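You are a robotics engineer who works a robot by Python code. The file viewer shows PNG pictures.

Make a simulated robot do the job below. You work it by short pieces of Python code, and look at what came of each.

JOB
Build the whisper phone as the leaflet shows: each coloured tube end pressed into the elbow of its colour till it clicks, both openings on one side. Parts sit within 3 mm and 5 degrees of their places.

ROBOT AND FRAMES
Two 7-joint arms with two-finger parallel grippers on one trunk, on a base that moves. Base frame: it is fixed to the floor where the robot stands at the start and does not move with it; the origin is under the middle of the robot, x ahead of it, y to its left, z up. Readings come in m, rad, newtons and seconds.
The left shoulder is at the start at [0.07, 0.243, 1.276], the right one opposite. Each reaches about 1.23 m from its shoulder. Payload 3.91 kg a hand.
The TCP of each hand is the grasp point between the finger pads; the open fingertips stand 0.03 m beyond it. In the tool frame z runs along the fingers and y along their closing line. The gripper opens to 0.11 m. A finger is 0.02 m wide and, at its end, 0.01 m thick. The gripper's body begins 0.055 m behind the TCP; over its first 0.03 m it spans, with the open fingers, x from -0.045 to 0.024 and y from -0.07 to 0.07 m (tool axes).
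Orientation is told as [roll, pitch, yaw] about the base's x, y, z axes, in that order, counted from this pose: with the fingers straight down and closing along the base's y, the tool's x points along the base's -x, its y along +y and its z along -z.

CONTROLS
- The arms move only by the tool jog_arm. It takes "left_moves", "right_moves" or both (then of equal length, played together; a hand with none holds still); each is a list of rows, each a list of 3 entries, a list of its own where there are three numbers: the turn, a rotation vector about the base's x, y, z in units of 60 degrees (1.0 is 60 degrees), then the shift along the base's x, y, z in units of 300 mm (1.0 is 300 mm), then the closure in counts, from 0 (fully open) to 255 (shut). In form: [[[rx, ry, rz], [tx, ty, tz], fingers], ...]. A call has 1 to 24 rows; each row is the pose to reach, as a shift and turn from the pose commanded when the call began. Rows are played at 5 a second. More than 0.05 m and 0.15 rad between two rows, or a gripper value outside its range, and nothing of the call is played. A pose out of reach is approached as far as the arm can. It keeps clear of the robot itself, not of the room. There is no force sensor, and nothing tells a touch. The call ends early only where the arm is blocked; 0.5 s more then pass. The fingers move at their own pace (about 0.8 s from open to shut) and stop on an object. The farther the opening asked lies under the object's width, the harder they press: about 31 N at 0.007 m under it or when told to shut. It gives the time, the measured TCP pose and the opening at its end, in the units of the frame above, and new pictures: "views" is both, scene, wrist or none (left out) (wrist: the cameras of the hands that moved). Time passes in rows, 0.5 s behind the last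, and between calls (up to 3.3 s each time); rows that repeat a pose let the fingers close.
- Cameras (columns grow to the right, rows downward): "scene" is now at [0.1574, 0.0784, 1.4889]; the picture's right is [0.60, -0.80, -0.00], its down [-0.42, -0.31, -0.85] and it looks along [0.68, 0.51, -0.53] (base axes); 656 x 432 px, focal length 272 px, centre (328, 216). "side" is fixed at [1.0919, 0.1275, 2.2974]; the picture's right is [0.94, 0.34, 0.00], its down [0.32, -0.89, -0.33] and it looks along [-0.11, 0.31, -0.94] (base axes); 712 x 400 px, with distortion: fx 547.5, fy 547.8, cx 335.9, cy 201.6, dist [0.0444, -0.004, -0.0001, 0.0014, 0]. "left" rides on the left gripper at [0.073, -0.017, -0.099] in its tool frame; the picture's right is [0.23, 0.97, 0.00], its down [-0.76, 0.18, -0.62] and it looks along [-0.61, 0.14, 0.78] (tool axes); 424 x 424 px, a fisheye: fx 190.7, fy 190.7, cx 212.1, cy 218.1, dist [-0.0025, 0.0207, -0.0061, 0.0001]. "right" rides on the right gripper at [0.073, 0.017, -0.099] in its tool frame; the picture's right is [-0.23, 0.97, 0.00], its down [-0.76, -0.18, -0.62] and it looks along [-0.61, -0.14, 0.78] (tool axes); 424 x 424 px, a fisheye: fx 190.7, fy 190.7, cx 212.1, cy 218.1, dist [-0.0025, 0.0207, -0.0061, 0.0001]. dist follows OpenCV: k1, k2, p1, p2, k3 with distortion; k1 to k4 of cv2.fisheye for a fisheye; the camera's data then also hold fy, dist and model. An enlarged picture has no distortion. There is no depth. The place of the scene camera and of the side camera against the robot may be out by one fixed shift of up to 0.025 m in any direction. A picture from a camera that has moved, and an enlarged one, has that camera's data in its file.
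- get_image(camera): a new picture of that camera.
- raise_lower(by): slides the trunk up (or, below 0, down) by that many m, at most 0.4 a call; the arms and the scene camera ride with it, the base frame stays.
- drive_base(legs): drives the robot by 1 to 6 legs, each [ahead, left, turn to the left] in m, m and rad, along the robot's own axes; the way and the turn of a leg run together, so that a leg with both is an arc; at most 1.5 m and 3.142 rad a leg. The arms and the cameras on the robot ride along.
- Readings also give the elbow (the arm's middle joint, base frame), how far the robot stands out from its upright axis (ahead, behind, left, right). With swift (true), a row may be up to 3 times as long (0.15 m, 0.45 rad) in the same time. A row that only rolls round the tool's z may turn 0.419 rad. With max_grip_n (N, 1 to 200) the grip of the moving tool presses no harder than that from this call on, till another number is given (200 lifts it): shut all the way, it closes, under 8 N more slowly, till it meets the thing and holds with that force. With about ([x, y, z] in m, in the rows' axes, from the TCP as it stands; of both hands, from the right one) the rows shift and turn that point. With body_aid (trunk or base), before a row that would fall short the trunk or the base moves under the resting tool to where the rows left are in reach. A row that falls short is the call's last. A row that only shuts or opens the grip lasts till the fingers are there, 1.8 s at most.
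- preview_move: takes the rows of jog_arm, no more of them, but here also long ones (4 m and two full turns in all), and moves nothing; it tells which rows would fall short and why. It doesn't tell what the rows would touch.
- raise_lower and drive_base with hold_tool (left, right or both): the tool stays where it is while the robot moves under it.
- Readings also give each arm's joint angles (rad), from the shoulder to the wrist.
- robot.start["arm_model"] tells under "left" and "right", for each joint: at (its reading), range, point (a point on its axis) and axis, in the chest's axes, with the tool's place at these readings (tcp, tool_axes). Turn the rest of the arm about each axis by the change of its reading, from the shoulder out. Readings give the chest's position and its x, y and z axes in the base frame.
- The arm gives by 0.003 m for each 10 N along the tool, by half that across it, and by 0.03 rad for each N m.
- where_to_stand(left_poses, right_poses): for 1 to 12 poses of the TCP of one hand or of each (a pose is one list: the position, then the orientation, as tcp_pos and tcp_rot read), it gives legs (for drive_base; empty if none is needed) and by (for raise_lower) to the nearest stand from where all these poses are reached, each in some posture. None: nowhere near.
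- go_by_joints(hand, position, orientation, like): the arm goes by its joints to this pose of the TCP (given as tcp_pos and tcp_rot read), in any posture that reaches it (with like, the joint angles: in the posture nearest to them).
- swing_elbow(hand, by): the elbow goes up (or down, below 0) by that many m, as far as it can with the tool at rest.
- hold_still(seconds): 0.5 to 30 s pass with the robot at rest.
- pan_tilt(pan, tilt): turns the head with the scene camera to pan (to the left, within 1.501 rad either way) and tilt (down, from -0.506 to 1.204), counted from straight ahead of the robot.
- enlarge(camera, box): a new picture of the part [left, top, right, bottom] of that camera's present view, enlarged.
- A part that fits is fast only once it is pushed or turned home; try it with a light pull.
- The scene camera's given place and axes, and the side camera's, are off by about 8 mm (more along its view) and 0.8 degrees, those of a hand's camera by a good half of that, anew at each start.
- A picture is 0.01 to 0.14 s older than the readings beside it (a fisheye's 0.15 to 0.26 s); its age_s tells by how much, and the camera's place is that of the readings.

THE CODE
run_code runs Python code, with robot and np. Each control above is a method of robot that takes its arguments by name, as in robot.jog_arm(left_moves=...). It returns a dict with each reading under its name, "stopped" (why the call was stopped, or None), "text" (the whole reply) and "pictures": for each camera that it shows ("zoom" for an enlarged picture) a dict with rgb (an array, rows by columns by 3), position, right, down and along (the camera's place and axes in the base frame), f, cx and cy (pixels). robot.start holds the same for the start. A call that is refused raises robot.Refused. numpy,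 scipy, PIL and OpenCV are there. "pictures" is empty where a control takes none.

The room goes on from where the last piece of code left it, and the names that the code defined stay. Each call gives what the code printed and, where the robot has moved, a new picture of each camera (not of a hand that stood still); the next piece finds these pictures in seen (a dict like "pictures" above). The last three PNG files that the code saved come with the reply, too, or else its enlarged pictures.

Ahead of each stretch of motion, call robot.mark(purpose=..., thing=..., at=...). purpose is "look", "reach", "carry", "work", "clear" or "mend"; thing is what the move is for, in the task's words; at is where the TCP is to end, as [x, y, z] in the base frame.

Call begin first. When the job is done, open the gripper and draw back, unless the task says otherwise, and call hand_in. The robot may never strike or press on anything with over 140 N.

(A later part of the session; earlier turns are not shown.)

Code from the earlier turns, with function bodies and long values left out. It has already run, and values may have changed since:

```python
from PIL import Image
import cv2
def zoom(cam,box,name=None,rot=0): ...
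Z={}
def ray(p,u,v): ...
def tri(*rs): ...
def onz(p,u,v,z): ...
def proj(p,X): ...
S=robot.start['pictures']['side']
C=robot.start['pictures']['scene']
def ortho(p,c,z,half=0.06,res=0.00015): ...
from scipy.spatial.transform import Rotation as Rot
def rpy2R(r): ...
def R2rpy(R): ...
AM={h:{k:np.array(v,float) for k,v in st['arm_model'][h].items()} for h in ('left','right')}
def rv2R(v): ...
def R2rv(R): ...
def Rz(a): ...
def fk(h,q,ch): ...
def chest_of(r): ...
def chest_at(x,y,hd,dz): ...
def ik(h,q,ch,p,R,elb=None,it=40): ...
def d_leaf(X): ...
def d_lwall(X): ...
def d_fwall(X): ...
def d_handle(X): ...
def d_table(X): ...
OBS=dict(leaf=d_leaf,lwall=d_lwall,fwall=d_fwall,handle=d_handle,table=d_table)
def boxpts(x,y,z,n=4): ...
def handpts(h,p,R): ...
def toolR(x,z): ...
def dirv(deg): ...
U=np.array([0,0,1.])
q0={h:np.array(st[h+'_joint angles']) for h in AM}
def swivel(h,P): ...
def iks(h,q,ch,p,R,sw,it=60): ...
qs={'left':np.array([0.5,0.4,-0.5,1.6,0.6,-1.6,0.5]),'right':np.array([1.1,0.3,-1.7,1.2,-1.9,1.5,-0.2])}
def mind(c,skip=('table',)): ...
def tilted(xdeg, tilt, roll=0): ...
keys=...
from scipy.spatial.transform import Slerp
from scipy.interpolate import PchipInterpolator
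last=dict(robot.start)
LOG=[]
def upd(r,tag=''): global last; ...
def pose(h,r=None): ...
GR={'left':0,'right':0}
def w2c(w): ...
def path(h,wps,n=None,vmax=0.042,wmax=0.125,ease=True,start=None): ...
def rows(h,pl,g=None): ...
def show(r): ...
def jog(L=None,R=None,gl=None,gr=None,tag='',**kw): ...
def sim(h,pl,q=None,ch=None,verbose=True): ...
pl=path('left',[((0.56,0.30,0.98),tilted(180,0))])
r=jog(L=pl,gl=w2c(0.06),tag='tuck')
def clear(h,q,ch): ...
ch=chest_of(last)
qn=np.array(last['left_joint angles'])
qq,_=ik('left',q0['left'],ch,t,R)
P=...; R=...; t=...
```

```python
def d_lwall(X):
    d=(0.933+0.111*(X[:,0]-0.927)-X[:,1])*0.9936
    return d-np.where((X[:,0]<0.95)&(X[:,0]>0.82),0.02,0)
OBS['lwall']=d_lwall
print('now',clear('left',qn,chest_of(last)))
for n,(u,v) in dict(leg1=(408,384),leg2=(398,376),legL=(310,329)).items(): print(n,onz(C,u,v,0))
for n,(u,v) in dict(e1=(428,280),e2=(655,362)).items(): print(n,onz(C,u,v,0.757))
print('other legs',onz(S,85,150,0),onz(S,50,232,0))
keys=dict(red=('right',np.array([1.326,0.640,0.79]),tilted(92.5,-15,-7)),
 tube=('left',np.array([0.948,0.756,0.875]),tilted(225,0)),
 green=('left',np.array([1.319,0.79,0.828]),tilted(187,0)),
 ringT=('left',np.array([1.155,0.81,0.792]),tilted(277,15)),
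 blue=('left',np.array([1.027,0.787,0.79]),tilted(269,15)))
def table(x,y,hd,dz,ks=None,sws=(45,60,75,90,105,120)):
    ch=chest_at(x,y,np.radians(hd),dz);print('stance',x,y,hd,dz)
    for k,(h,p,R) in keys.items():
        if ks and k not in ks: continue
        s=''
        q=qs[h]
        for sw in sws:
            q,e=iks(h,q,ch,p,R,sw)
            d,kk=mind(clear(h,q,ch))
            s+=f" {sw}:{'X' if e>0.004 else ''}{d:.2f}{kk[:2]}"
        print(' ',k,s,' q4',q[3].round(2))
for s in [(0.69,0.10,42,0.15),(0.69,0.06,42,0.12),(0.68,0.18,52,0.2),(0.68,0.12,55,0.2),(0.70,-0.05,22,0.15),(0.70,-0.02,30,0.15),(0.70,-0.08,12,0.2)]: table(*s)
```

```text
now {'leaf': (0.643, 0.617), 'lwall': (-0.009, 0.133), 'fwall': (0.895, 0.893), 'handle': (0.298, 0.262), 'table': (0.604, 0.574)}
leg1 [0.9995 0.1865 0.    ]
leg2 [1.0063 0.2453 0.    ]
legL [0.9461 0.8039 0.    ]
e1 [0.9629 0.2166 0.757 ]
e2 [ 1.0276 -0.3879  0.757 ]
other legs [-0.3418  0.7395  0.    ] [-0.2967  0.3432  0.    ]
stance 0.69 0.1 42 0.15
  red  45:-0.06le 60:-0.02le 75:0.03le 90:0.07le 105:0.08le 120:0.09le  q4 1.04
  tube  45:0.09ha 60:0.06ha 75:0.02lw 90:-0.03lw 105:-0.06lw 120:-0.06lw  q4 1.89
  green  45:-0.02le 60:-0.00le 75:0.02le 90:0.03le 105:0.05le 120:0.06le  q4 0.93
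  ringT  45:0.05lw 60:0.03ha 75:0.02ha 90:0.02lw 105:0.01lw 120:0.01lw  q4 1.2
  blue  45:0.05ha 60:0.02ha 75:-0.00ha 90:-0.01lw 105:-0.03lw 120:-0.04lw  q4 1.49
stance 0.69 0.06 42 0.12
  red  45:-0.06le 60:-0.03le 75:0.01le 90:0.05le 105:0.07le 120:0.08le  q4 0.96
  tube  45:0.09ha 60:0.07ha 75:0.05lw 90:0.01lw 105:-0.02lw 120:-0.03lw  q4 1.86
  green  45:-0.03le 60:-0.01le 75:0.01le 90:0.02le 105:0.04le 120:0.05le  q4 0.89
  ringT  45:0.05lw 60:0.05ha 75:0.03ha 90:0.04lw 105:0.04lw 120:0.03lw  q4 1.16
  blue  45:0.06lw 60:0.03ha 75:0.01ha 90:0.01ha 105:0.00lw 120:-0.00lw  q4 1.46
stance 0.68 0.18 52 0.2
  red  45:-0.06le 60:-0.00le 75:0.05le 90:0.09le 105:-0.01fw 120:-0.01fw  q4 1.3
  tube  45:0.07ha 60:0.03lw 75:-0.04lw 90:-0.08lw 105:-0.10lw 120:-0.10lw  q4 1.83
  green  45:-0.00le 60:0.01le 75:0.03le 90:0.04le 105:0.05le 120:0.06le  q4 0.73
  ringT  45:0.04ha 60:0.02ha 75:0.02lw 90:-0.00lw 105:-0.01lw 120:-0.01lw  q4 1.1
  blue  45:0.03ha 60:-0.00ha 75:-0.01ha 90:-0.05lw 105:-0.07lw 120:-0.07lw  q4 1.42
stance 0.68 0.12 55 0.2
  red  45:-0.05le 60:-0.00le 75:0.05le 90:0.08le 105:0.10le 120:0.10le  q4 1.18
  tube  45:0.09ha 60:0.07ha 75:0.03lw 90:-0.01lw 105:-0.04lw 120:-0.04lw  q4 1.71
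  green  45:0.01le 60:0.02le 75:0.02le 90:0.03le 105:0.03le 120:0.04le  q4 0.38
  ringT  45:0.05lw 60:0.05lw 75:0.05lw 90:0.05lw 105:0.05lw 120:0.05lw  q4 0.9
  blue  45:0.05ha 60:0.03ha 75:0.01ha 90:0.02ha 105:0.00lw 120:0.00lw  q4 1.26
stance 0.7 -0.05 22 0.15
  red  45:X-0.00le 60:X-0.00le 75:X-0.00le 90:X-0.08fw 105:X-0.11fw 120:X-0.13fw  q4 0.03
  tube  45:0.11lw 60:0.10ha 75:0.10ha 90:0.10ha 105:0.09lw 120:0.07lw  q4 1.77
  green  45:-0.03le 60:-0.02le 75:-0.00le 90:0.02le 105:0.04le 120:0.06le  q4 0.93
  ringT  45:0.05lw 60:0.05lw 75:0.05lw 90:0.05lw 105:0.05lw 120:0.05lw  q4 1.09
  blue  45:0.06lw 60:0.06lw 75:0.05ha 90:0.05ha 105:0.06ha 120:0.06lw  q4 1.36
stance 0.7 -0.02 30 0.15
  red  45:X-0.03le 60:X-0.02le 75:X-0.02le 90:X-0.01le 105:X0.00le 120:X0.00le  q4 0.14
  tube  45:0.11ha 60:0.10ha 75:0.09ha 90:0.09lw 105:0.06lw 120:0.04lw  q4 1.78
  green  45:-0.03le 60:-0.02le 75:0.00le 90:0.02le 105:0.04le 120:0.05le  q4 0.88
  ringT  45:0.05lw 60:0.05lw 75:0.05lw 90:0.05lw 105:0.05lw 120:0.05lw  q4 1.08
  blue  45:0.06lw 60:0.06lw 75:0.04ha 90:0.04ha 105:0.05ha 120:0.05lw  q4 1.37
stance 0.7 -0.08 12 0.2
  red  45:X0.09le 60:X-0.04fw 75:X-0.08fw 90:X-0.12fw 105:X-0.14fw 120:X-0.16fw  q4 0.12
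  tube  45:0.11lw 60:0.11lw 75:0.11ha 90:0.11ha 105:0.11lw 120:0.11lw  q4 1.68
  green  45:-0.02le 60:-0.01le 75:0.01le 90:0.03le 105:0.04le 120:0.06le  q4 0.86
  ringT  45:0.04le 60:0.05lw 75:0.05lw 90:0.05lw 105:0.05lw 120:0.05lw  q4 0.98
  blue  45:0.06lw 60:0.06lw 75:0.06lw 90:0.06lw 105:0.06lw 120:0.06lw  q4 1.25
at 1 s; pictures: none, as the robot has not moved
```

```python
keys['green']=('left',np.array([1.319,0.79,0.832]),tilted(187,0))
keys['red']=('right',np.array([1.326,0.640,0.79]),tilted(92.5,-18,-7))
for s in [(0.70,0.04,42,0.14),(0.70,0.02,45,0.14),(0.70,0.06,40,0.18),(0.70,0.0,52,0.16),(0.70,0.0,25,0.2),(0.70,0.0,20,0.219)]: table(*s,sws=(45,60,75,90,105,120,135,150))
```

```text
stance 0.7 0.04 42 0.14
  red  45:-0.04le 60:-0.02le 75:0.02le 90:0.04le 105:0.06le 120:0.07le 135:0.07le 150:X0.06le  q4 0.82
  tube  45:0.10ha 60:0.08ha 75:0.08lw 90:0.03lw 105:0.00lw 120:-0.01lw 135:X0.01lw 150:X0.05lw  q4 1.89
  green  45:-0.03le 60:-0.01le 75:0.01le 90:0.02le 105:0.04le 120:0.05le 135:0.07le 150:X0.10le  q4 0.84
  ringT  45:0.05lw 60:0.05lw 75:0.05lw 90:0.05lw 105:0.05lw 120:0.05lw 135:0.05lw 150:X0.07le  q4 1.11
  blue  45:0.06lw 60:0.04ha 75:0.02ha 90:0.02ha 105:0.03lw 120:0.02lw 135:0.03lw 150:X0.04le  q4 1.42
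stance 0.7 0.02 45 0.14
  red  45:-0.04le 60:-0.01le 75:0.02le 90:0.04le 105:0.06le 120:0.07le 135:0.07le 150:X0.06le  q4 0.79
  tube  45:0.10ha 60:0.09ha 75:0.08ha 90:0.05lw 105:0.03lw 120:0.02lw 135:X0.03lw 150:X0.05le  q4 1.81
  green  45:-0.02le 60:-0.01le 75:0.01le 90:0.02le 105:0.03le 120:0.04le 135:0.06le 150:X0.08le  q4 0.7
  ringT  45:0.05lw 60:0.05lw 75:0.05lw 90:0.05lw 105:0.05lw 120:0.05lw 135:0.05lw 150:X0.06le  q4 1.0
  blue  45:0.06lw 60:0.05ha 75:0.03ha 90:0.03ha 105:0.04ha 120:0.05lw 135:0.05lw 150:X0.05le  q4 1.34
stance 0.7 0.06 40 0.18
  red  45:-0.02le 60:-0.00le 75:0.03le 90:0.04le 105:0.06le 120:0.07le 135:0.07le 150:X0.07le  q4 0.75
  tube  45:0.10ha 60:0.08ha 75:0.07lw 90:0.02lw 105:-0.01lw 120:-0.03lw 135:X-0.01lw 150:X0.02lw  q4 1.88
  green  45:-0.02le 60:-0.00le 75:0.02le 90:0.03le 105:0.05le 120:0.06le 135:0.07le 150:X0.10le  q4 0.85
  ringT  45:0.05lw 60:0.05lw 75:0.05lw 90:0.05lw 105:0.04lw 120:0.04lw 135:0.04lw 150:X0.07lw  q4 1.11
  blue  45:0.06lw 60:0.04ha 75:0.02ha 90:0.02ha 105:0.01lw 120:0.00lw 135:0.01lw 150:X0.03lw  q4 1.41
stance 0.7 0.0 52 0.16
  red  45:-0.03le 60:-0.01le 75:0.03le 90:0.05le 105:0.07le 120:0.07le 135:0.07le 150:X0.07le  q4 0.8
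  tube  45:0.10ha 60:0.10ha 75:0.09ha 90:0.09lw 105:0.07lw 120:0.06lw 135:0.07lw 150:X0.05le  q4 1.64
  green  45:X0.01le 60:X0.10lw 75:X0.07lw 90:X0.08lw 105:X0.08lw 120:X0.07lw 135:X0.05lw 150:X-0.01lw  q4 1.88
  ringT  45:0.05lw 60:0.05lw 75:0.05lw 90:0.05lw 105:0.05lw 120:0.05lw 135:0.05lw 150:X0.05le  q4 0.73
  blue  45:0.06lw 60:0.06lw 75:0.05ha 90:0.05ha 105:0.06ha 120:0.06lw 135:0.06lw 150:X0.06le  q4 1.15
stance 0.7 0.0 25 0.2
  red  45:X-0.05le 60:X-0.05le 75:X-0.04le 90:X0.03le 105:X-0.04fw 120:X-0.06fw 135:X-0.06fw 150:X-0.06fw  q4 0.17
  tube  45:0.11ha 60:0.10ha 75:0.09ha 90:0.08lw 105:0.04lw 120:0.02lw 135:X0.02lw 150:X0.17lw  q4 2.51
  green  45:-0.02le 60:-0.00le 75:0.01le 90:0.03le 105:0.05le 120:0.07le 135:0.08le 150:X0.11le  q4 0.92
  ringT  45:0.05lw 60:0.05lw 75:0.05lw 90:0.05lw 105:0.05lw 120:0.05lw 135:0.05lw 150:X0.06lw  q4 1.1
  blue  45:0.06lw 60:0.06lw 75:0.04ha 90:0.04ha 105:0.05lw 120:0.04lw 135:0.04lw 150:X0.05lw  q4 1.37
stance 0.7 0.0 20 0.219
  red  45:X-0.03le 60:X-0.01le 75:X0.02le 90:X-0.05fw 105:X-0.07fw 120:X-0.10fw 135:X-0.12fw 150:X-0.12fw  q4 0.19
  tube  45:0.11lw 60:0.10ha 75:0.10ha 90:0.09lw 105:0.05lw 120:0.03lw 135:X0.02lw 150:X0.08lw  q4 2.51
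  green  45:-0.02le 60:-0.00le 75:0.02le 90:0.04le 105:0.06le 120:0.07le 135:0.09le 150:X0.11le  q4 0.96
  ringT  45:0.05lw 60:0.05lw 75:0.05lw 90:0.05lw 105:0.05lw 120:0.05lw 135:0.05lw 150:X0.05lw  q4 1.11
  blue  45:0.06lw 60:0.06lw 75:0.05ha 90:0.04ha 105:0.05lw 120:0.05lw 135:0.04lw 150:X0.04lw  q4 1.36
at 1 s; pictures: none, as the robot has not moved
```

```python
ch=chest_of(last); qn=np.array(last['left_joint angles'])
pL=np.array([0.61,0.29,0.93]);RL=tilted(155,0)
qe,e=iks('left',qs['left'],ch,pL,RL,60)
print(qe.round(2),e)
cl=[]
for u in np.linspace(0,1,11):
    q=qn+(qe-qn)*u; t,R,P,A=fk('left',q,ch); c=clear('left',q,ch); cl.append(c['lwall'][0])
    print(round(u,1),c['lwall'],t.round(3),P[3].round(3))
assert e<0.002 and np.all(np.diff(cl)>0)
robot.mark(purpose='mend',thing='left arm, off the wall and toward the tube',at=pL.tolist())
r=robot.go_by_joints(hand='left',position=pL.tolist(),orientation=R2rpy(RL).tolist(),like=qe.tolist())
upd(r,'tuckj');show(r);print(r['text'][-300:])
```

```text
[ 0.54  0.87 -0.64  2.14  1.07 -1.9   0.46] 4.5121348231865905e-06
0.0 (-0.009, 0.133) [0.457 0.678 1.105] [0.001 0.751 1.099]
0.1 (0.0, 0.155) [0.472 0.656 1.071] [0.016 0.743 1.074]
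0.2 (0.01, 0.182) [0.488 0.627 1.04 ] [0.035 0.735 1.051]
0.3 (0.022, 0.215) [0.506 0.594 1.013] [0.057 0.726 1.03 ]
0.4 (0.035, 0.253) [0.525 0.557 0.99 ] [0.083 0.716 1.011]
0.5 (0.049, 0.295) [0.544 0.516 0.971] [0.112 0.705 0.995]
0.6 (0.064, 0.34) [0.561 0.472 0.956] [0.143 0.693 0.983]
0.7 (0.079, 0.388) [0.578 0.426 0.945] [0.177 0.681 0.975]
0.8 (0.096, 0.437) [0.591 0.38  0.937] [0.212 0.669 0.971]
0.9 (0.113, 0.487) [0.602 0.334 0.933] [0.248 0.655 0.972]
1.0 (0.13, 0.535) [0.61 0.29 0.93] [0.284 0.642 0.977]
stopped: None clock 6.1
left [0.6113, 0.2905, 0.9294] [-0.001, -0.001, -0.433] w 0.06 q [ 0.536  0.876 -0.63   2.171  1.077 -1.902  0.473] elb [0.2801, 0.6455, 0.9772] sw 60.2
right [0.7313, 0.1067, 1.0199] [-0.001, 0.004, 0.0] w 0.1102 q [ 1.25   0.293 -1.286  1.71  -1.864  1.789 -1.803] elb [0.5727, -0.366, 1.1187] sw 69.8
base [0.0004, -0.0019, 0.001] chest [0.0115, 0.0043, 1.2759] [-0.721, 0.219]
0.366, 1.1187]
trunk travel left (down, up): [-0.721, 0.219]
robot x, y, heading: [0.0004, -0.0019, 0.001]
stands out: [0.785, 0.27, 0.745, 0.443]
chest position: [0.0115, 0.0043, 1.2759]
chest axes: [[1.0, -0.0001, -0.0092], [0.0, 1.0, -0.0028], [0.0092, 0.0028, 1.0]]
head pan, tilt: [0.639, 0.548]
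at 6 s; pictures: scene, left, side
```

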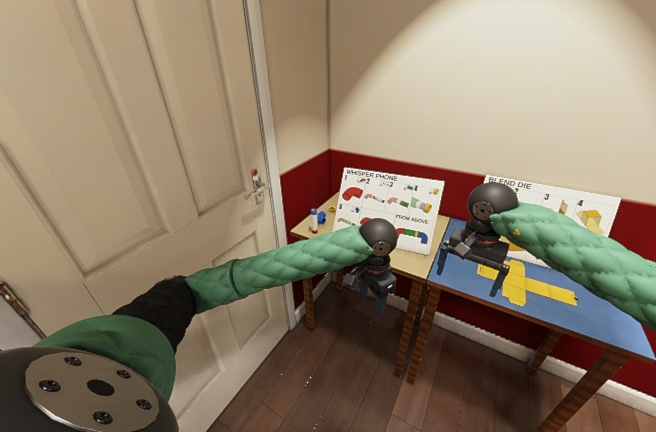

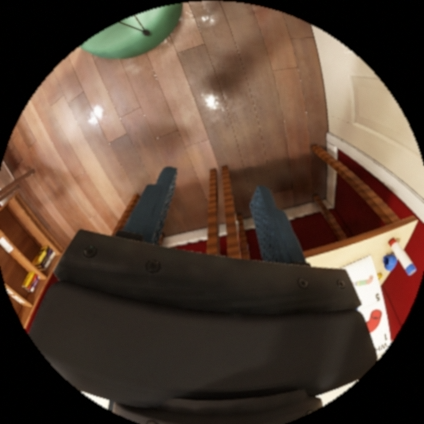

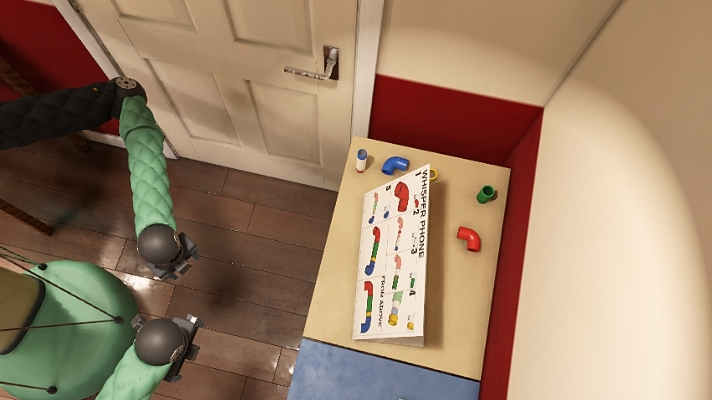

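```python
pR=np.array([0.80,-0.03,0.96]);RR=tilted(92.5-52,-18,-7)
pl=path('right',[((0.78,0.02,0.99),tilted(125,-5,0)),(pR,RR)])
qp=sim('right',pl)
pv=robot.preview_move(right_moves=rows('right',pl))['text'];print(pv)
assert 'every row' in pv
robot.mark(purpose='reach',thing='red elbow',at=pR.tolist())
r=jog(R=pl,gr=np.linspace(0,w2c(0.056),len(pl)),tag='rpre')
```

```text
sim right 21 rows q [ 1.21  0.35 -1.31  1.49 -1.92  2.01  0.39] err 0.0003 elb [ 0.562 -0.396  1.102] sw 71.5 {'leaf': (0.433, 0.379), 'lwall': (0.76, 0.738), 'fwall': (0.598, 0.565), 'handle': (0.71, 0.676), 'table': (0.31, 0.271)}
every row is in reach
stopped: None clock 11.5
left [0.6114, 0.2896, 0.9296] [-0.001, -0.001, -0.433] w 0.06 q [ 0.536  0.876 -0.63   2.173  1.077 -1.902  0.475] elb [0.2824, 0.6421, 0.9769] sw 60.2
right [0.798, -0.0318, 0.9592] [0.133, -0.317, -2.475] w 0.056 q [ 1.445  0.389 -1.63   1.522 -1.665  1.791  0.459] elb [0.58, -0.4145, 1.2077] sw 90.0
base [0.0004, -0.0019, 0.001] chest [0.0127, 0.0035, 1.2742] [-0.721, 0.219]
at 12 s; pictures: scene, right, side
```

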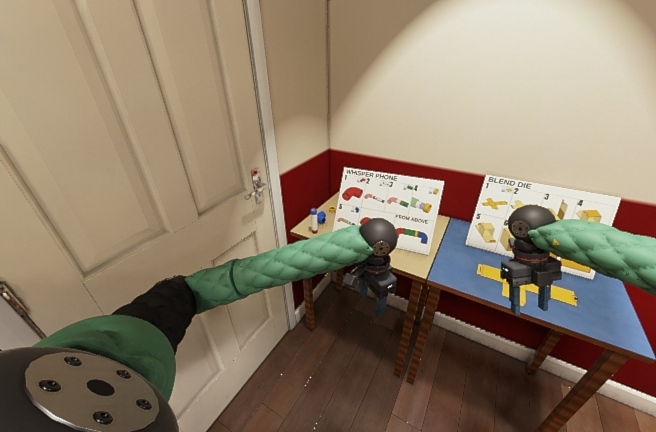

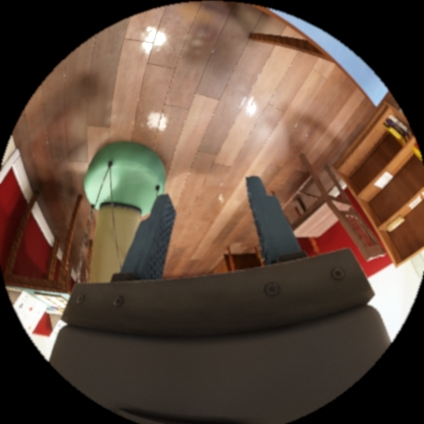

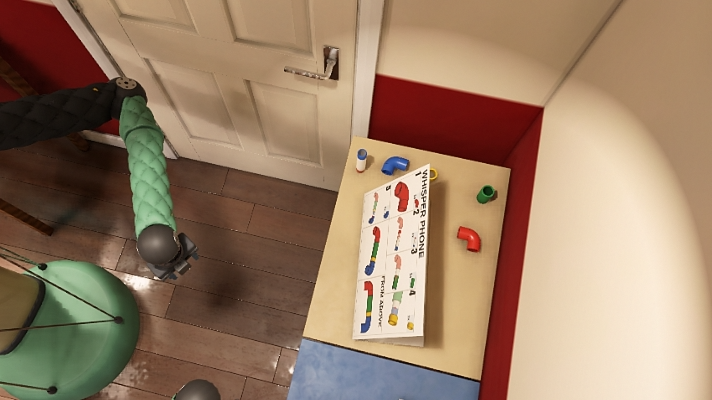

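```python
print('2nd leaflet',onz(C,487,176,1.03),onz(C,622,198,1.03),onz(C,466,245,0.757),onz(C,592,277,0.757))
L2=[onz(C,487,176,1.03),onz(C,622,198,1.03),onz(C,466,245,0.757)]
def d_leaf2(X):
    e1=L2[1]-L2[0];e2=L2[2]-L2[0];D=X-L2[0]
    u=np.clip(D@e1/(e1@e1),0,1);v=np.clip(D@e2/(e2@e2),0,1)
    return np.linalg.norm(D-u[:,None]*e1-v[:,None]*e2,axis=1)
OBS['leaf2']=d_leaf2
def arc(D,th):
    v=(th/2)/np.sin(th/2)*(Rz(-th/2)@np.array([D[0],D[1],0])); return v[:2]
def arcpose(v,th,s):
    a=th*s
    return (s*np.sinc(a/2/np.pi)*(Rz(a/2)@np.array([v[0],v[1],0])))[:2],a
qL=np.array(last['left_joint angles']);qR=np.array(last['right_joint angles']);ch=chest_of(last)
tR,RRm,P,A=fk('right',qR,ch)
for sw in (90,115,130,140):
    q,e=iks('right',qR,ch,tR,RRm,sw)
    print('sw',sw,q.round(2),round(e,4),'elbow dz',(fk('right',q,ch)[2][3]-P[3])[2].round(3))
    for (x,y,hd) in [(0.70,0,52),(0.68,0.02,52),(0.68,0.02,56)]:
        v=arc((x,y),np.radians(hd));w={}
        for s in np.linspace(0,1,11):
            xy,a=arcpose(v,np.radians(hd),s);c2=chest_at(*xy,a,0.2)
            for h,qq in (('left',qL),('right',q)):
                for k,val in clear(h,qq,c2).items(): w[h[0]+k]=min(w.get(h[0]+k,9),min(val))
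        print('   ',x,y,hd,{k:v for k,v in w.items() if v<0.14},fk('right',q,c2)[0].round(2),fk('left',qL,c2)[0].round(2))
table(0.68,0.02,52,0.2,['red'],(75,90,105,120,135))
table(0.68,0.02,56,0.2,['red'],(75,90,105,120,135))
table(0.68,0.02,20,0.2,['tube','green','ringT','blue'],(60,75,90,105,120,135))
```

```text
2nd leaflet [1.3998 0.1732 1.03  ] [ 1.4722 -0.2522  1.03  ] [1.2679 0.1561 0.757 ] [ 1.3433 -0.2708  0.757 ]
sw 90 [ 1.45  0.39 -1.63  1.52 -1.66  1.79  0.46] 0.0001 elbow dz 0.0
    0.7 0 52 {'llwall': 0.125, 'rfwall': -0.011} [1.21 0.61 1.17] [0.84 0.65 1.14]
    0.68 0.02 52 {'llwall': 0.125, 'rfwall': 0.007} [1.19 0.63 1.17] [0.82 0.67 1.14]
    0.68 0.02 56 {'llwall': 0.125, 'rfwall': 0.017} [1.15 0.66 1.17] [0.78 0.68 1.14]
sw 115 [ 1.74  0.31 -2.06  1.52 -1.36  1.48  0.44] 0.0 elbow dz 0.138
    0.7 0 52 {'llwall': 0.125, 'rfwall': 0.009} [1.21 0.61 1.17] [0.84 0.65 1.14]
    0.68 0.02 52 {'llwall': 0.125, 'rfwall': 0.026} [1.19 0.63 1.17] [0.82 0.67 1.14]
    0.68 0.02 56 {'llwall': 0.125, 'rfwall': 0.039} [1.15 0.66 1.17] [0.78 0.68 1.14]
sw 130 [ 1.89  0.21 -2.3   1.52 -1.16  1.3   0.38] 0.0 elbow dz 0.21
    0.7 0 52 {'llwall': 0.125, 'rfwall': 0.046} [1.21 0.61 1.17] [0.84 0.65 1.14]
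    0.68 0.02 52 {'llwall': 0.125, 'rfwall': 0.064} [1.19 0.63 1.17] [0.82 0.67 1.14]
    0.68 0.02 56 {'llwall': 0.125, 'rfwall': 0.078} [1.15 0.66 1.17] [0.78 0.68 1.14]
sw 140 [ 1.97  0.13 -2.44  1.52 -1.02  1.19  0.32] 0.0002 elbow dz 0.251
    0.7 0 52 {'llwall': 0.125, 'rfwall': 0.081} [1.21 0.61 1.17] [0.84 0.65 1.14]
    0.68 0.02 52 {'llwall': 0.125, 'rfwall': 0.098} [1.19 0.63 1.17] [0.82 0.67 1.14]
    0.68 0.02 56 {'llwall': 0.125, 'rfwall': 0.114} [1.15 0.66 1.17] [0.78 0.68 1.14]
stance 0.68 0.02 52 0.2
  red  75:0.03le 90:0.05le 105:0.06le 120:0.07le 135:0.07le  q4 0.72
stance 0.68 0.02 56 0.2
  red  75:0.04le 90:0.06le 105:0.07le 120:0.08le 135:0.08le  q4 0.81
stance 0.68 0.02 20 0.2
  tube  60:0.10ha 75:0.09ha 90:0.06lw 105:0.02lw 120:0.00lw 135:X-0.00lw  q4 1.84
  green  60:-0.00le 75:0.02le 90:0.04le 105:0.06le 120:0.07le 135:0.09le  q4 0.99
  ringT  60:0.05lw 75:0.05lw 90:0.05lw 105:0.05lw 120:0.04lw 135:0.04lw  q4 1.16
  blue  60:0.05ha 75:0.03ha 90:0.03ha 105:0.04lw 120:0.02lw 135:0.02lw  q4 1.42
at 12 s; pictures: none, as the robot has not moved
```

```python
robot.mark(purpose='reach',thing='red elbow',at=[1.18,0.63,1.16])
r=upd(robot.swing_elbow(hand='right',by=0.21),'swing');show(r)
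r=upd(robot.raise_lower(by=0.2),'raise');show(r)
qL=np.array(last['left_joint angles']);qR=np.array(last['right_joint angles'])
hd=np.radians(55);v=arc((0.69,0.0),hd);w={}
for s in np.linspace(0,1,21):
    xy,a=arcpose(v,hd,s);c2=chest_at(*xy,a,0.2)
    for h,qq in (('left',qL),('right',qR)):
        for k,val in clear(h,qq,c2).items(): w[h[0]+k]=min(w.get(h[0]+k,9),min(val))
print(v,w)
```

```text
stopped: None clock 13.5
left [0.6114, 0.2894, 0.9296] [-0.001, -0.001, -0.435] w 0.06 q [ 0.538  0.876 -0.63   2.173  1.077 -1.904  0.475] elb [0.2807, 0.644, 0.9782] sw 60.2
right [0.8002, -0.032, 0.9601] [0.131, -0.313, -2.477] w 0.056 q [ 1.888  0.213 -2.295  1.524 -1.164  1.304  0.38 ] elb [0.5858, -0.3306, 1.418] sw 130.0
base [0.0004, -0.0019, 0.001] chest [0.0126, 0.004, 1.274] [-0.721, 0.219]
stopped: None clock 16.6
left [0.6107, 0.2903, 1.1298] [-0.001, -0.001, -0.435] w 0.06 q [ 0.536  0.88  -0.635  2.175  1.077 -1.897  0.476] elb [0.2789, 0.6464, 1.1807] sw 60.5
right [0.7998, -0.031, 1.1596] [0.132, -0.314, -2.474] w 0.056 q [ 1.89   0.211 -2.302  1.527 -1.161  1.297  0.382] elb [0.584, -0.3294, 1.6195] sw 130.3
base [0.0004, -0.0019, 0.001] chest [0.0145, 0.0039, 1.475] [-0.921, 0.019]
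[ 0.6362 -0.3312] {'lleaf': 0.337, 'llwall': 0.124, 'lfwall': 0.555, 'lhandle': 0.21, 'ltable': 0.444, 'lleaf2': 0.669, 'rleaf': 0.185, 'rlwall': 0.204, 'rfwall': 0.067, 'rhandle': 0.386, 'rtable': 0.452, 'rleaf2': 0.345}
at 17 s; pictures: scene, right, left, side
```

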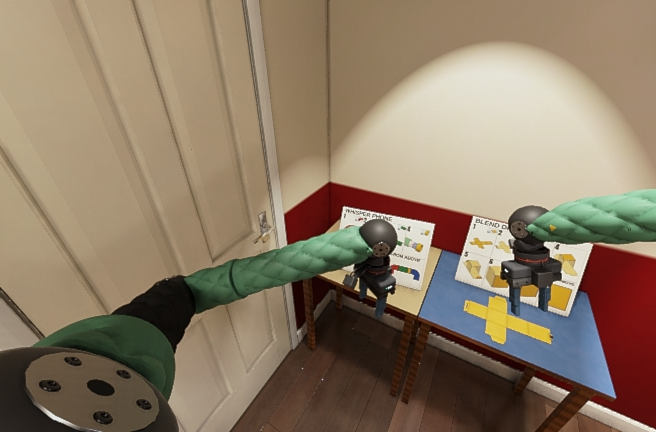

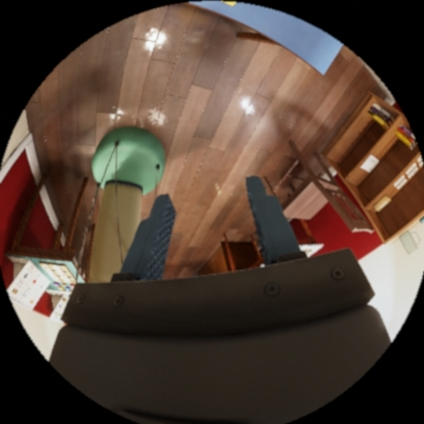

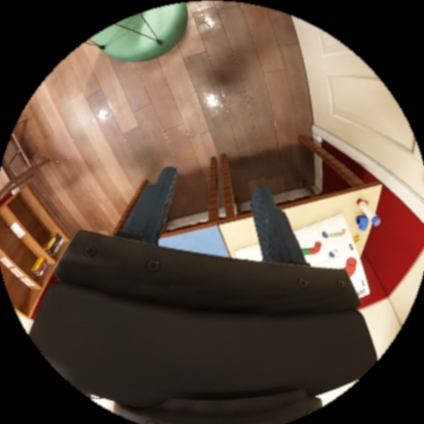

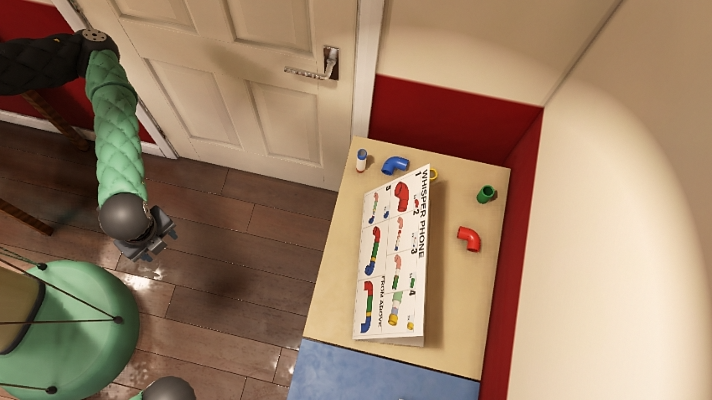

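```python
p=seen['right']
print('chair',onz(p,291,141,0),onz(p,272,195,0),onz(p,330,150,0.45))
# top view of the floor from the right hand camera
n=500;xs=np.linspace(-0.5,1.7,n);ys=np.linspace(1.0,-1.2,n);X,Y=np.meshgrid(xs,ys)
uv=proj(p,np.stack([X.ravel(),Y.ravel(),0*X.ravel()],1)).reshape(n,n,2).astype(np.float32)
im=cv2.remap(p['rgb'],uv[...,0],uv[...,1],cv2.INTER_CUBIC)
for s in np.linspace(0,1,5):
    xy,a=arcpose(v,hd,s); cv2.circle(im,(int((xy[0]+0.5)/2.2*n),int((1-xy[1])/2.2*n)),int(0.27/2.2*n),(0,255,255),1)
Image.fromarray(im).save('a.png')
```

```text
chair [ 0.5975 -1.1729  0.    ] [-0.0347 -1.4862  0.    ] [ 0.7995 -1.0563  0.45  ]
at 17 s; pictures: a.png
```

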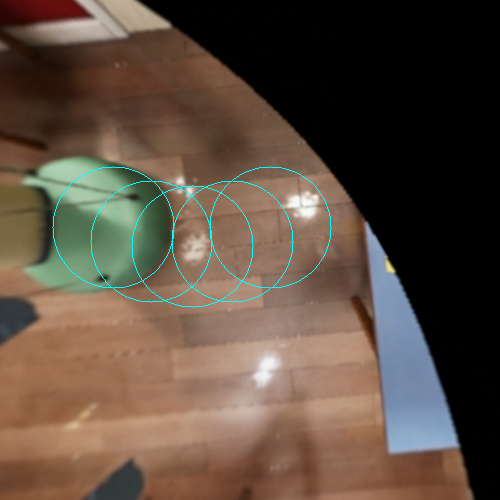

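```python
robot.mark(purpose='reach',thing='red elbow',at=[1.17,0.64,1.16])
r=upd(robot.drive_base(legs=[[float(v[0]),float(v[1]),float(hd)]]),'drive');show(r);print(r['text'][-400:])
for h in AM: print(h,clear(h,np.array(last[h+'_joint angles']),chest_of(last)))
```

```text
stopped: None clock 24.1
left [0.789, 0.6618, 1.131] [-0.003, -0.001, 0.528] w 0.06 q [ 0.536  0.881 -0.634  2.176  1.079 -1.899  0.478] elb [0.3089, 0.5939, 1.1798] sw 60.5
right [1.1606, 0.6328, 1.1598] [0.131, -0.315, -1.515] w 0.056 q [ 1.892  0.211 -2.302  1.531 -1.161  1.297  0.384] elb [1.2817, 0.287, 1.6209] sw 130.4
base [0.679, -0.0003, 0.963] chest [0.6835, 0.0091, 1.474] [-0.921, 0.019]
: [1.892, 0.211, -2.302, 1.531, -1.161, 1.297, 0.384]
right_elbow: [1.2817, 0.287, 1.6209]
trunk travel left (down, up): [-0.921, 0.019]
robot x, y, heading: [0.679, -0.0003, 0.963]
stands out: [0.909, 0.27, 0.747, 0.418]
chest position: [0.6835, 0.0091, 1.474]
chest axes: [[0.5731, 0.8194, -0.0093], [-0.8195, 0.5731, -0.0026], [0.0032, 0.0091, 1.0]]
head pan, tilt: [0.639, 0.548]
cut short: leg 1
left {'leaf': (0.37, 0.341), 'lwall': (0.178, 0.193), 'fwall': (0.567, 0.563), 'handle': (0.256, 0.208), 'table': (0.464, 0.44), 'leaf2': (0.764, 0.721)}
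right {'leaf': (0.2, 0.178), 'lwall': (0.228, 0.209), 'fwall': (0.072, 0.188), 'handle': (0.416, 0.38), 'table': (0.473, 0.445), 'leaf2': (0.508, 0.525)}
at 24 s; pictures: scene, right, left, side
```

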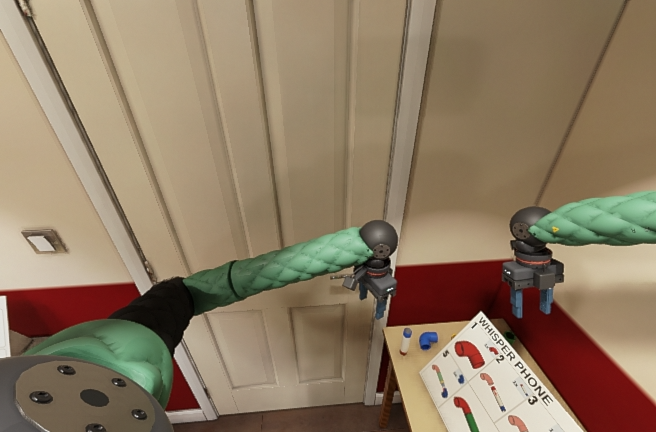

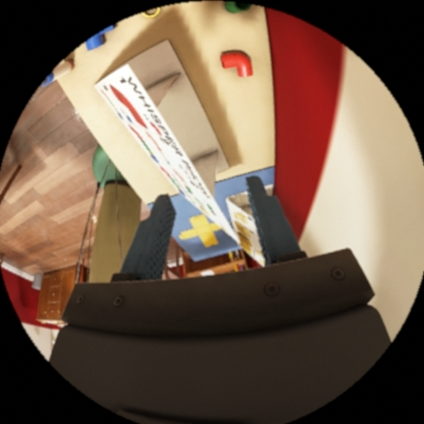

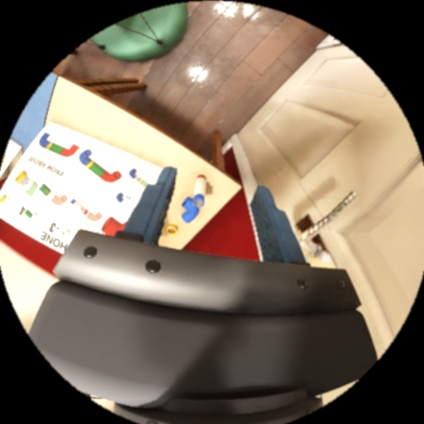

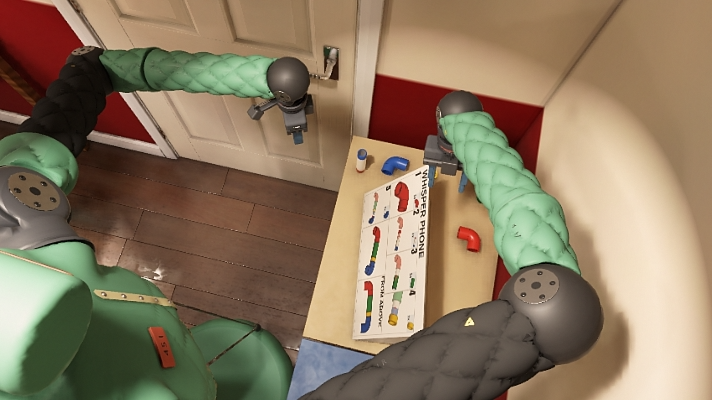

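```python
print(r['text']);print([k for k in r])
OBSV=[]
def snap(cam,box,name=None,key=None):
    z=zoom(cam,box,name)
    z=dict(z);z['cam']=cam;z['rd']={k:last[k] for k in ('left_tcp_pos','left_tcp_rot','right_tcp_pos','right_tcp_rot','left_width','right_width','chest position','chest axes','head pan, tilt')}
    if key: Z[key]=z
    return z
snap('side',[170,290,370,400],'a.png')
snap('right',[130,0,290,110],'b.png','r1')
snap('left',[150,155,250,255],'c.png','l1')
for k in ('r1','l1'): print({k:v for k,v in Z[k].items() if k not in('rgb','rd')})
```

```text
clock: 24.1
left_tcp_pos: [0.789, 0.6618, 1.131]
left_tcp_rot: [-0.003, -0.001, 0.528]
left_width: 0.06
left_joint angles: [0.536, 0.881, -0.634, 2.176, 1.079, -1.899, 0.478]
left_elbow: [0.3089, 0.5939, 1.1798]
right_tcp_pos: [1.1606, 0.6328, 1.1598]
right_tcp_rot: [0.131, -0.315, -1.515]
right_width: 0.056
right_joint angles: [1.892, 0.211, -2.302, 1.531, -1.161, 1.297, 0.384]
right_elbow: [1.2817, 0.287, 1.6209]
trunk travel left (down, up): [-0.921, 0.019]
robot x, y, heading: [0.679, -0.0003, 0.963]
stands out: [0.909, 0.27, 0.747, 0.418]
chest position: [0.6835, 0.0091, 1.474]
chest axes: [[0.5731, 0.8194, -0.0093], [-0.8195, 0.5731, -0.0026], [0.0032, 0.0091, 1.0]]
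head pan, tilt: [0.639, 0.548]
cut short: leg 1
['stopped', 'text', 'clock', 'left_tcp_pos', 'left_tcp_rot', 'left_width', 'left_joint angles', 'left_elbow', 'right_tcp_pos', 'right_tcp_rot', 'right_width', 'right_joint angles', 'right_elbow', 'trunk travel left (down, up)', 'robot x, y, heading', 'stands out', 'chest position', 'chest axes', 'head pan, tilt', 'cut short', 'pictures']
{'position': array([1.1593, 0.7331, 1.2347]), 'right': array([ 0.9738, -0.1225,  0.1914]), 'down': array([-0.2271, -0.5534,  0.8014]), 'along': array([ 0.0077, -0.8238, -0.5667]), 'f': 98.8, 'cx': 211.8, 'cy': 211.8, 'age_s': 0.23, 'cam': 'right'}
{'position': array([0.7346, 0.6095, 1.2295]), 'right': array([-0.6865,  0.7271, -0.0006]), 'down': array([0.5685, 0.5372, 0.6232]), 'along': array([ 0.4534,  0.4275, -0.7821]), 'f': 756.8, 'cx': 265.6, 'cy': 269.9, 'age_s': 0.223, 'cam': 'left'}
at 24 s; pictures: a.png, b.png, c.png
```

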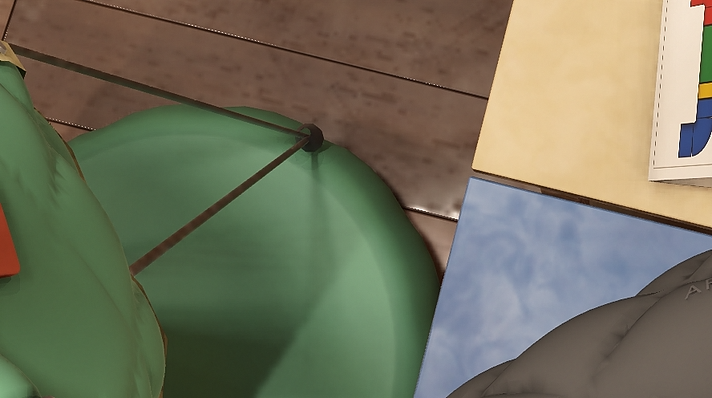

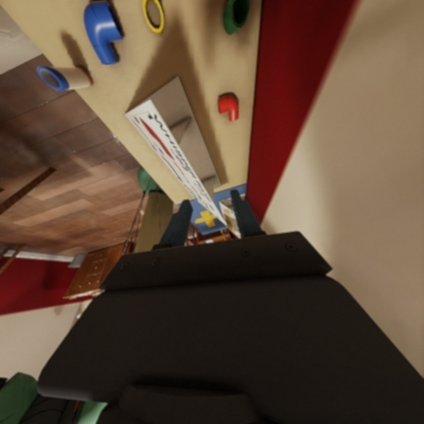

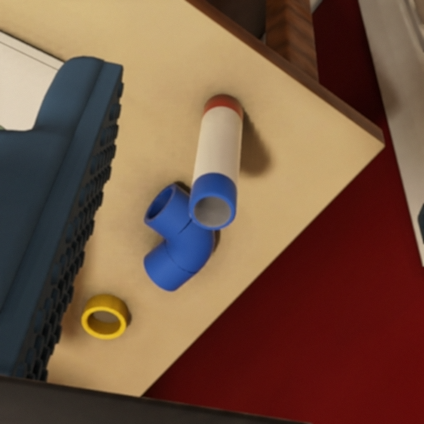

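```python
a=S['rgb'].astype(int);b=seen['side']['rgb'].astype(int)
for n,(x0,y0,x1,y1) in dict(tube=(345,135,415,182),leaf=(345,190,435,300),edge=(290,320,345,365)).items():
    print(n,cv2.phaseCorrelate(a[y0:y1,x0:x1].mean(2),b[y0:y1,x0:x1].mean(2)))
snap('right',[200,30,270,100],'a.png','r2')
snap('right',[135,165,295,295],'b.png','rf56')
snap('scene',[490,245,580,325],'c.png','cf1')
for k in ('r2','rf56','cf1'): print({k:v for k,v in Z[k].items() if k not in('rgb','rd')})
```

```text
tube ((-0.13302627199293227, 0.0194424852052677), 0.9522732140679674)
leaf ((0.007935651201883331, -0.00837255577355478), 0.9882057438597429)
edge ((0.18322412449474967, 0.58770369833627), 0.8555772500290926)
{'position': array([1.1593, 0.7331, 1.2347]), 'right': array([ 0.9738, -0.1225,  0.1914]), 'down': array([-0.2271, -0.5534,  0.8014]), 'along': array([ 0.0077, -0.8238, -0.5667]), 'f': 505.4, 'cx': 115.2, 'cy': 783.8, 'age_s': 0.23, 'cam': 'right'}
{'position': array([1.1593, 0.7331, 1.2347]), 'right': array([ 0.9738, -0.1225,  0.1914]), 'down': array([-0.2271, -0.5534,  0.8014]), 'along': array([ 0.0077, -0.8238, -0.5667]), 'f': 447.5, 'cx': 203.2, 'cy': 178.0, 'age_s': 0.23, 'cam': 'right'}
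{'position': array([0.7093, 0.1722, 1.6885]), 'right': array([ 0.9996,  0.0279, -0.0035]), 'down': array([ 0.0118, -0.5281, -0.8491]), 'along': array([-0.0256,  0.8487, -0.5282]), 'f': 1469.9, 'cx': -789.8, 'cy': -156.6, 'age_s': 0.034, 'cam': 'scene'}
at 24 s; pictures: a.png, b.png, c.png
```

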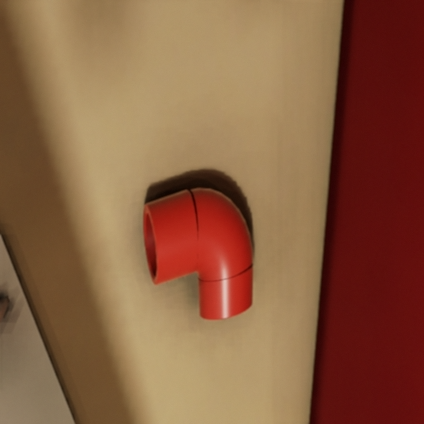

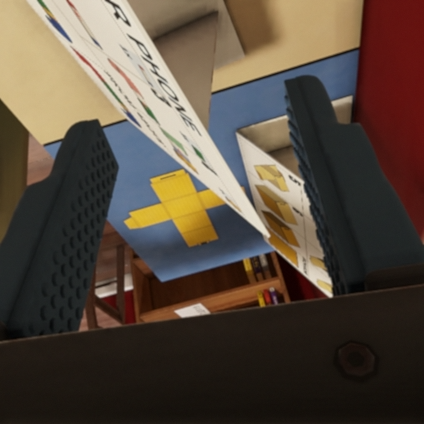

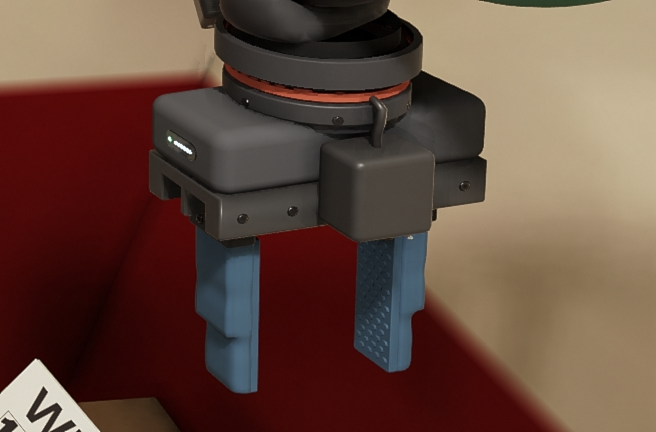

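```python
def camR(p): return np.stack([p['right'],p['down'],p['along']],1).astype(float)
for k,h in (('r1','right'),('l1','left')):
    p=Z[k];t,R=pose(h,p['rd']);print(h,R.T@(p['position']-t),(R.T@camR(p)).T.round(4).tolist())
def fingerlines(w):
    Ls=[]
    for s in (-1,1):
        y=s*w/2
        Ls.append(np.array([[0.01,y,-0.03],[0.01,y,0.03],[-0.01,y,0.03],[-0.01,y,-0.03]]))
        Ls.append(np.array([[0.01,y,0.03],[0.01,y+s*0.01,0.03],[0.01,y+s*0.01,0.01]]))
    return Ls
def draw(p,Ls,name,col=(255,255,0),sc=2,im=None):
    im=cv2.resize(p['rgb'],None,fx=sc,fy=sc,interpolation=cv2.INTER_CUBIC) if im is None else im
    for L in Ls:
        uv=(proj(p,L)+0.5)*sc-0.5
        cv2.polylines(im,[np.round(uv*16).astype(np.int32)],False,col,1,cv2.LINE_AA,4)
    if name: Image.fromarray(im).save(name)
    return im
t,R=pose('right')
draw(Z['rf56'],[t+L@R.T for L in fingerlines(0.056)],'a.png')
draw(Z['cf1'],[t+L@R.T for L in fingerlines(0.056)],'b.png')
snap('left',[125,155,305,285],None,'lf60')
t,R=pose('left')
draw(Z['lf60'],[t+L@R.T for L in fingerlines(0.06)],'c.png');
```

```text
right [ 0.0721  0.0176 -0.1008] [[-0.2272, 0.9738, -0.0001], [-0.7616, -0.1777, -0.6233], [-0.6069, -0.1416, 0.782]]
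left [ 0.0732 -0.0181 -0.0985] [[0.2267, 0.9739, -0.0025], [-0.7623, 0.1758, -0.623], [-0.6062, 0.1432, 0.7823]]
at 24 s; pictures: a.png, b.png, c.png
```

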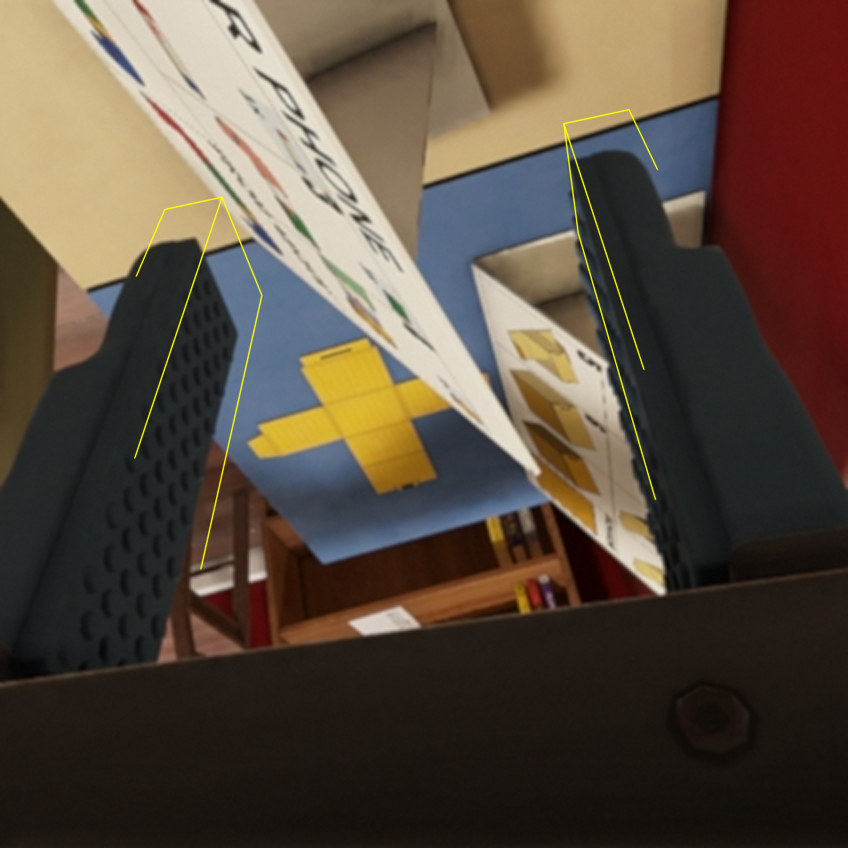

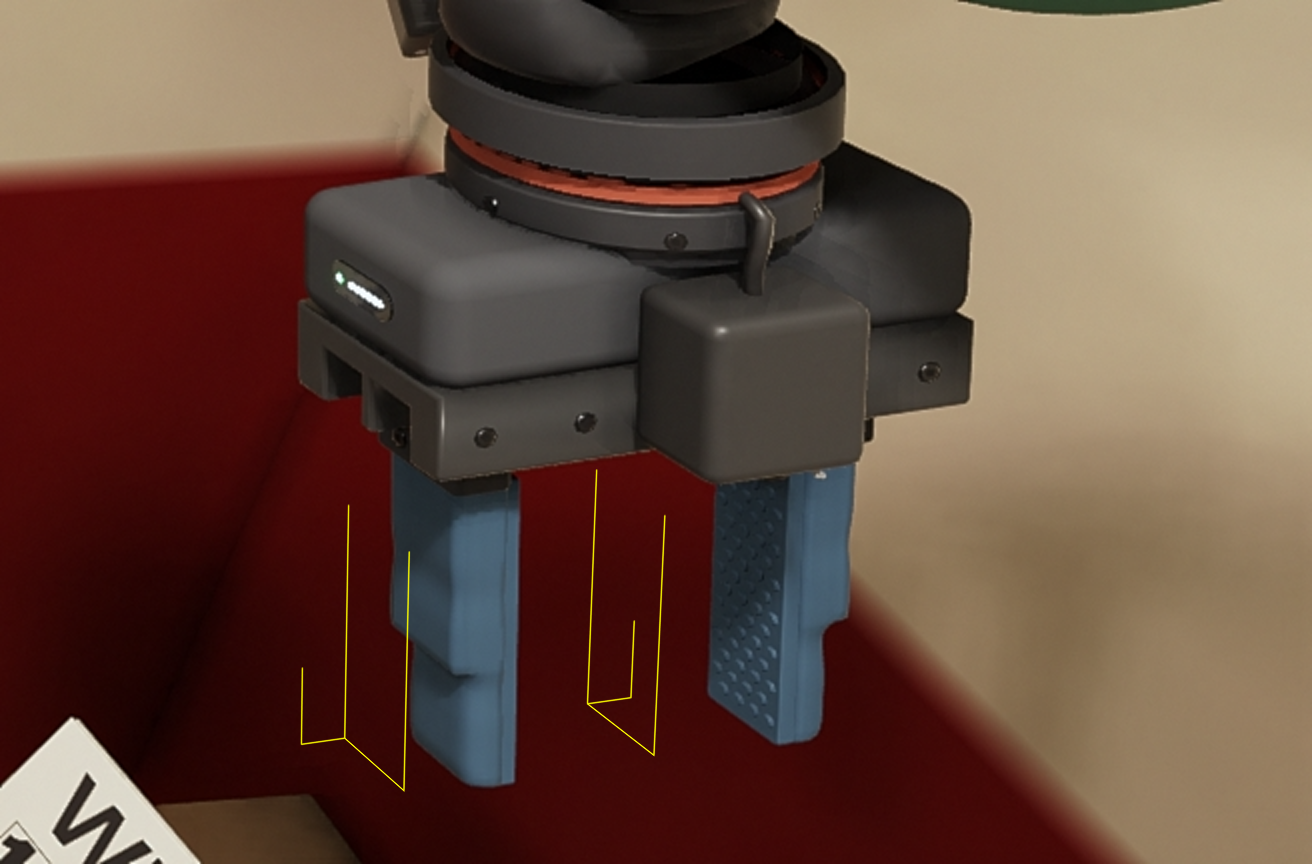

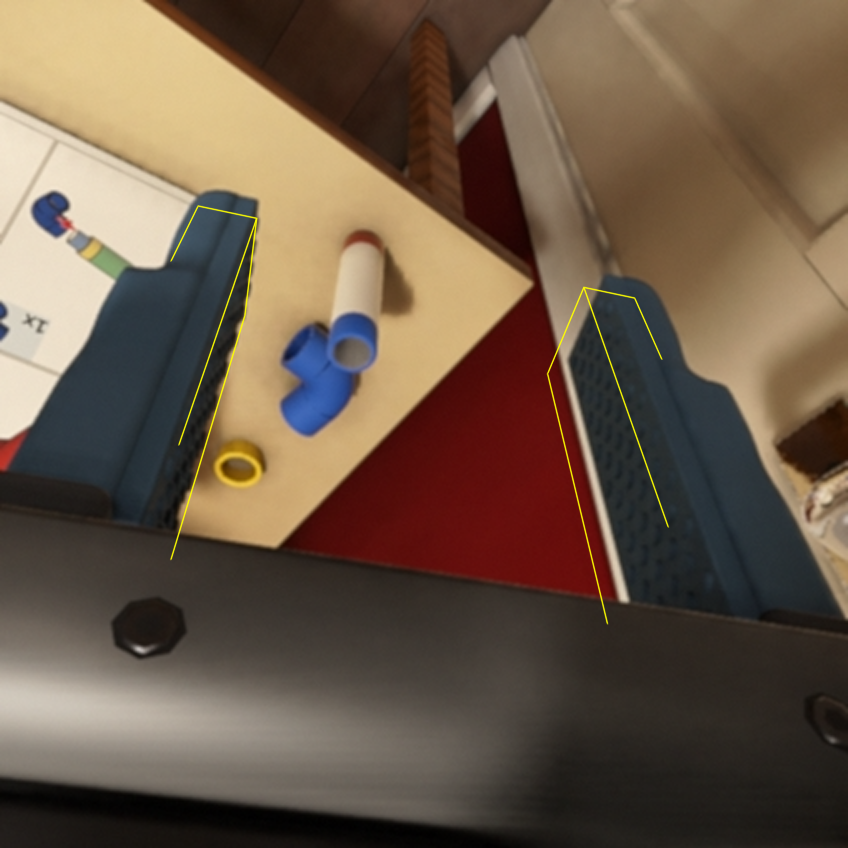

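```python
def grid(z,name,sc=2,step=50):
    im=cv2.resize(z['rgb'],None,fx=sc,fy=sc,interpolation=cv2.INTER_CUBIC); Image.fromarray(im).save(name)
snap('scene',[375,300,495,380],None,'c3');grid(Z['c3'],'a.png')
snap('left',[160,165,250,240],None,'l2');grid(Z['l2'],'b.png')
snap('side',[340,128,450,190],None,'s6');grid(Z['s6'],'c.png')
FULL={}
def keep(tag):
    for k,p in seen.items():
        p=dict(p);p['cam']=k;p['rd']={k:last[k] for k in ('left_tcp_pos','left_tcp_rot','right_tcp_pos','right_tcp_rot','left_width','right_width','chest position','chest axes','head pan, tilt')}
        FULL[tag+'_'+k]=p
for c in ('scene','left','right','side'):
    p=dict(robot.get_image(camera=c)['pictures'][c]);p['cam']=c;p['rd']=Z['c3']['rd'];Z['A_'+c]=p
```

```text
at 24 s; pictures: a.png, b.png, c.png
```

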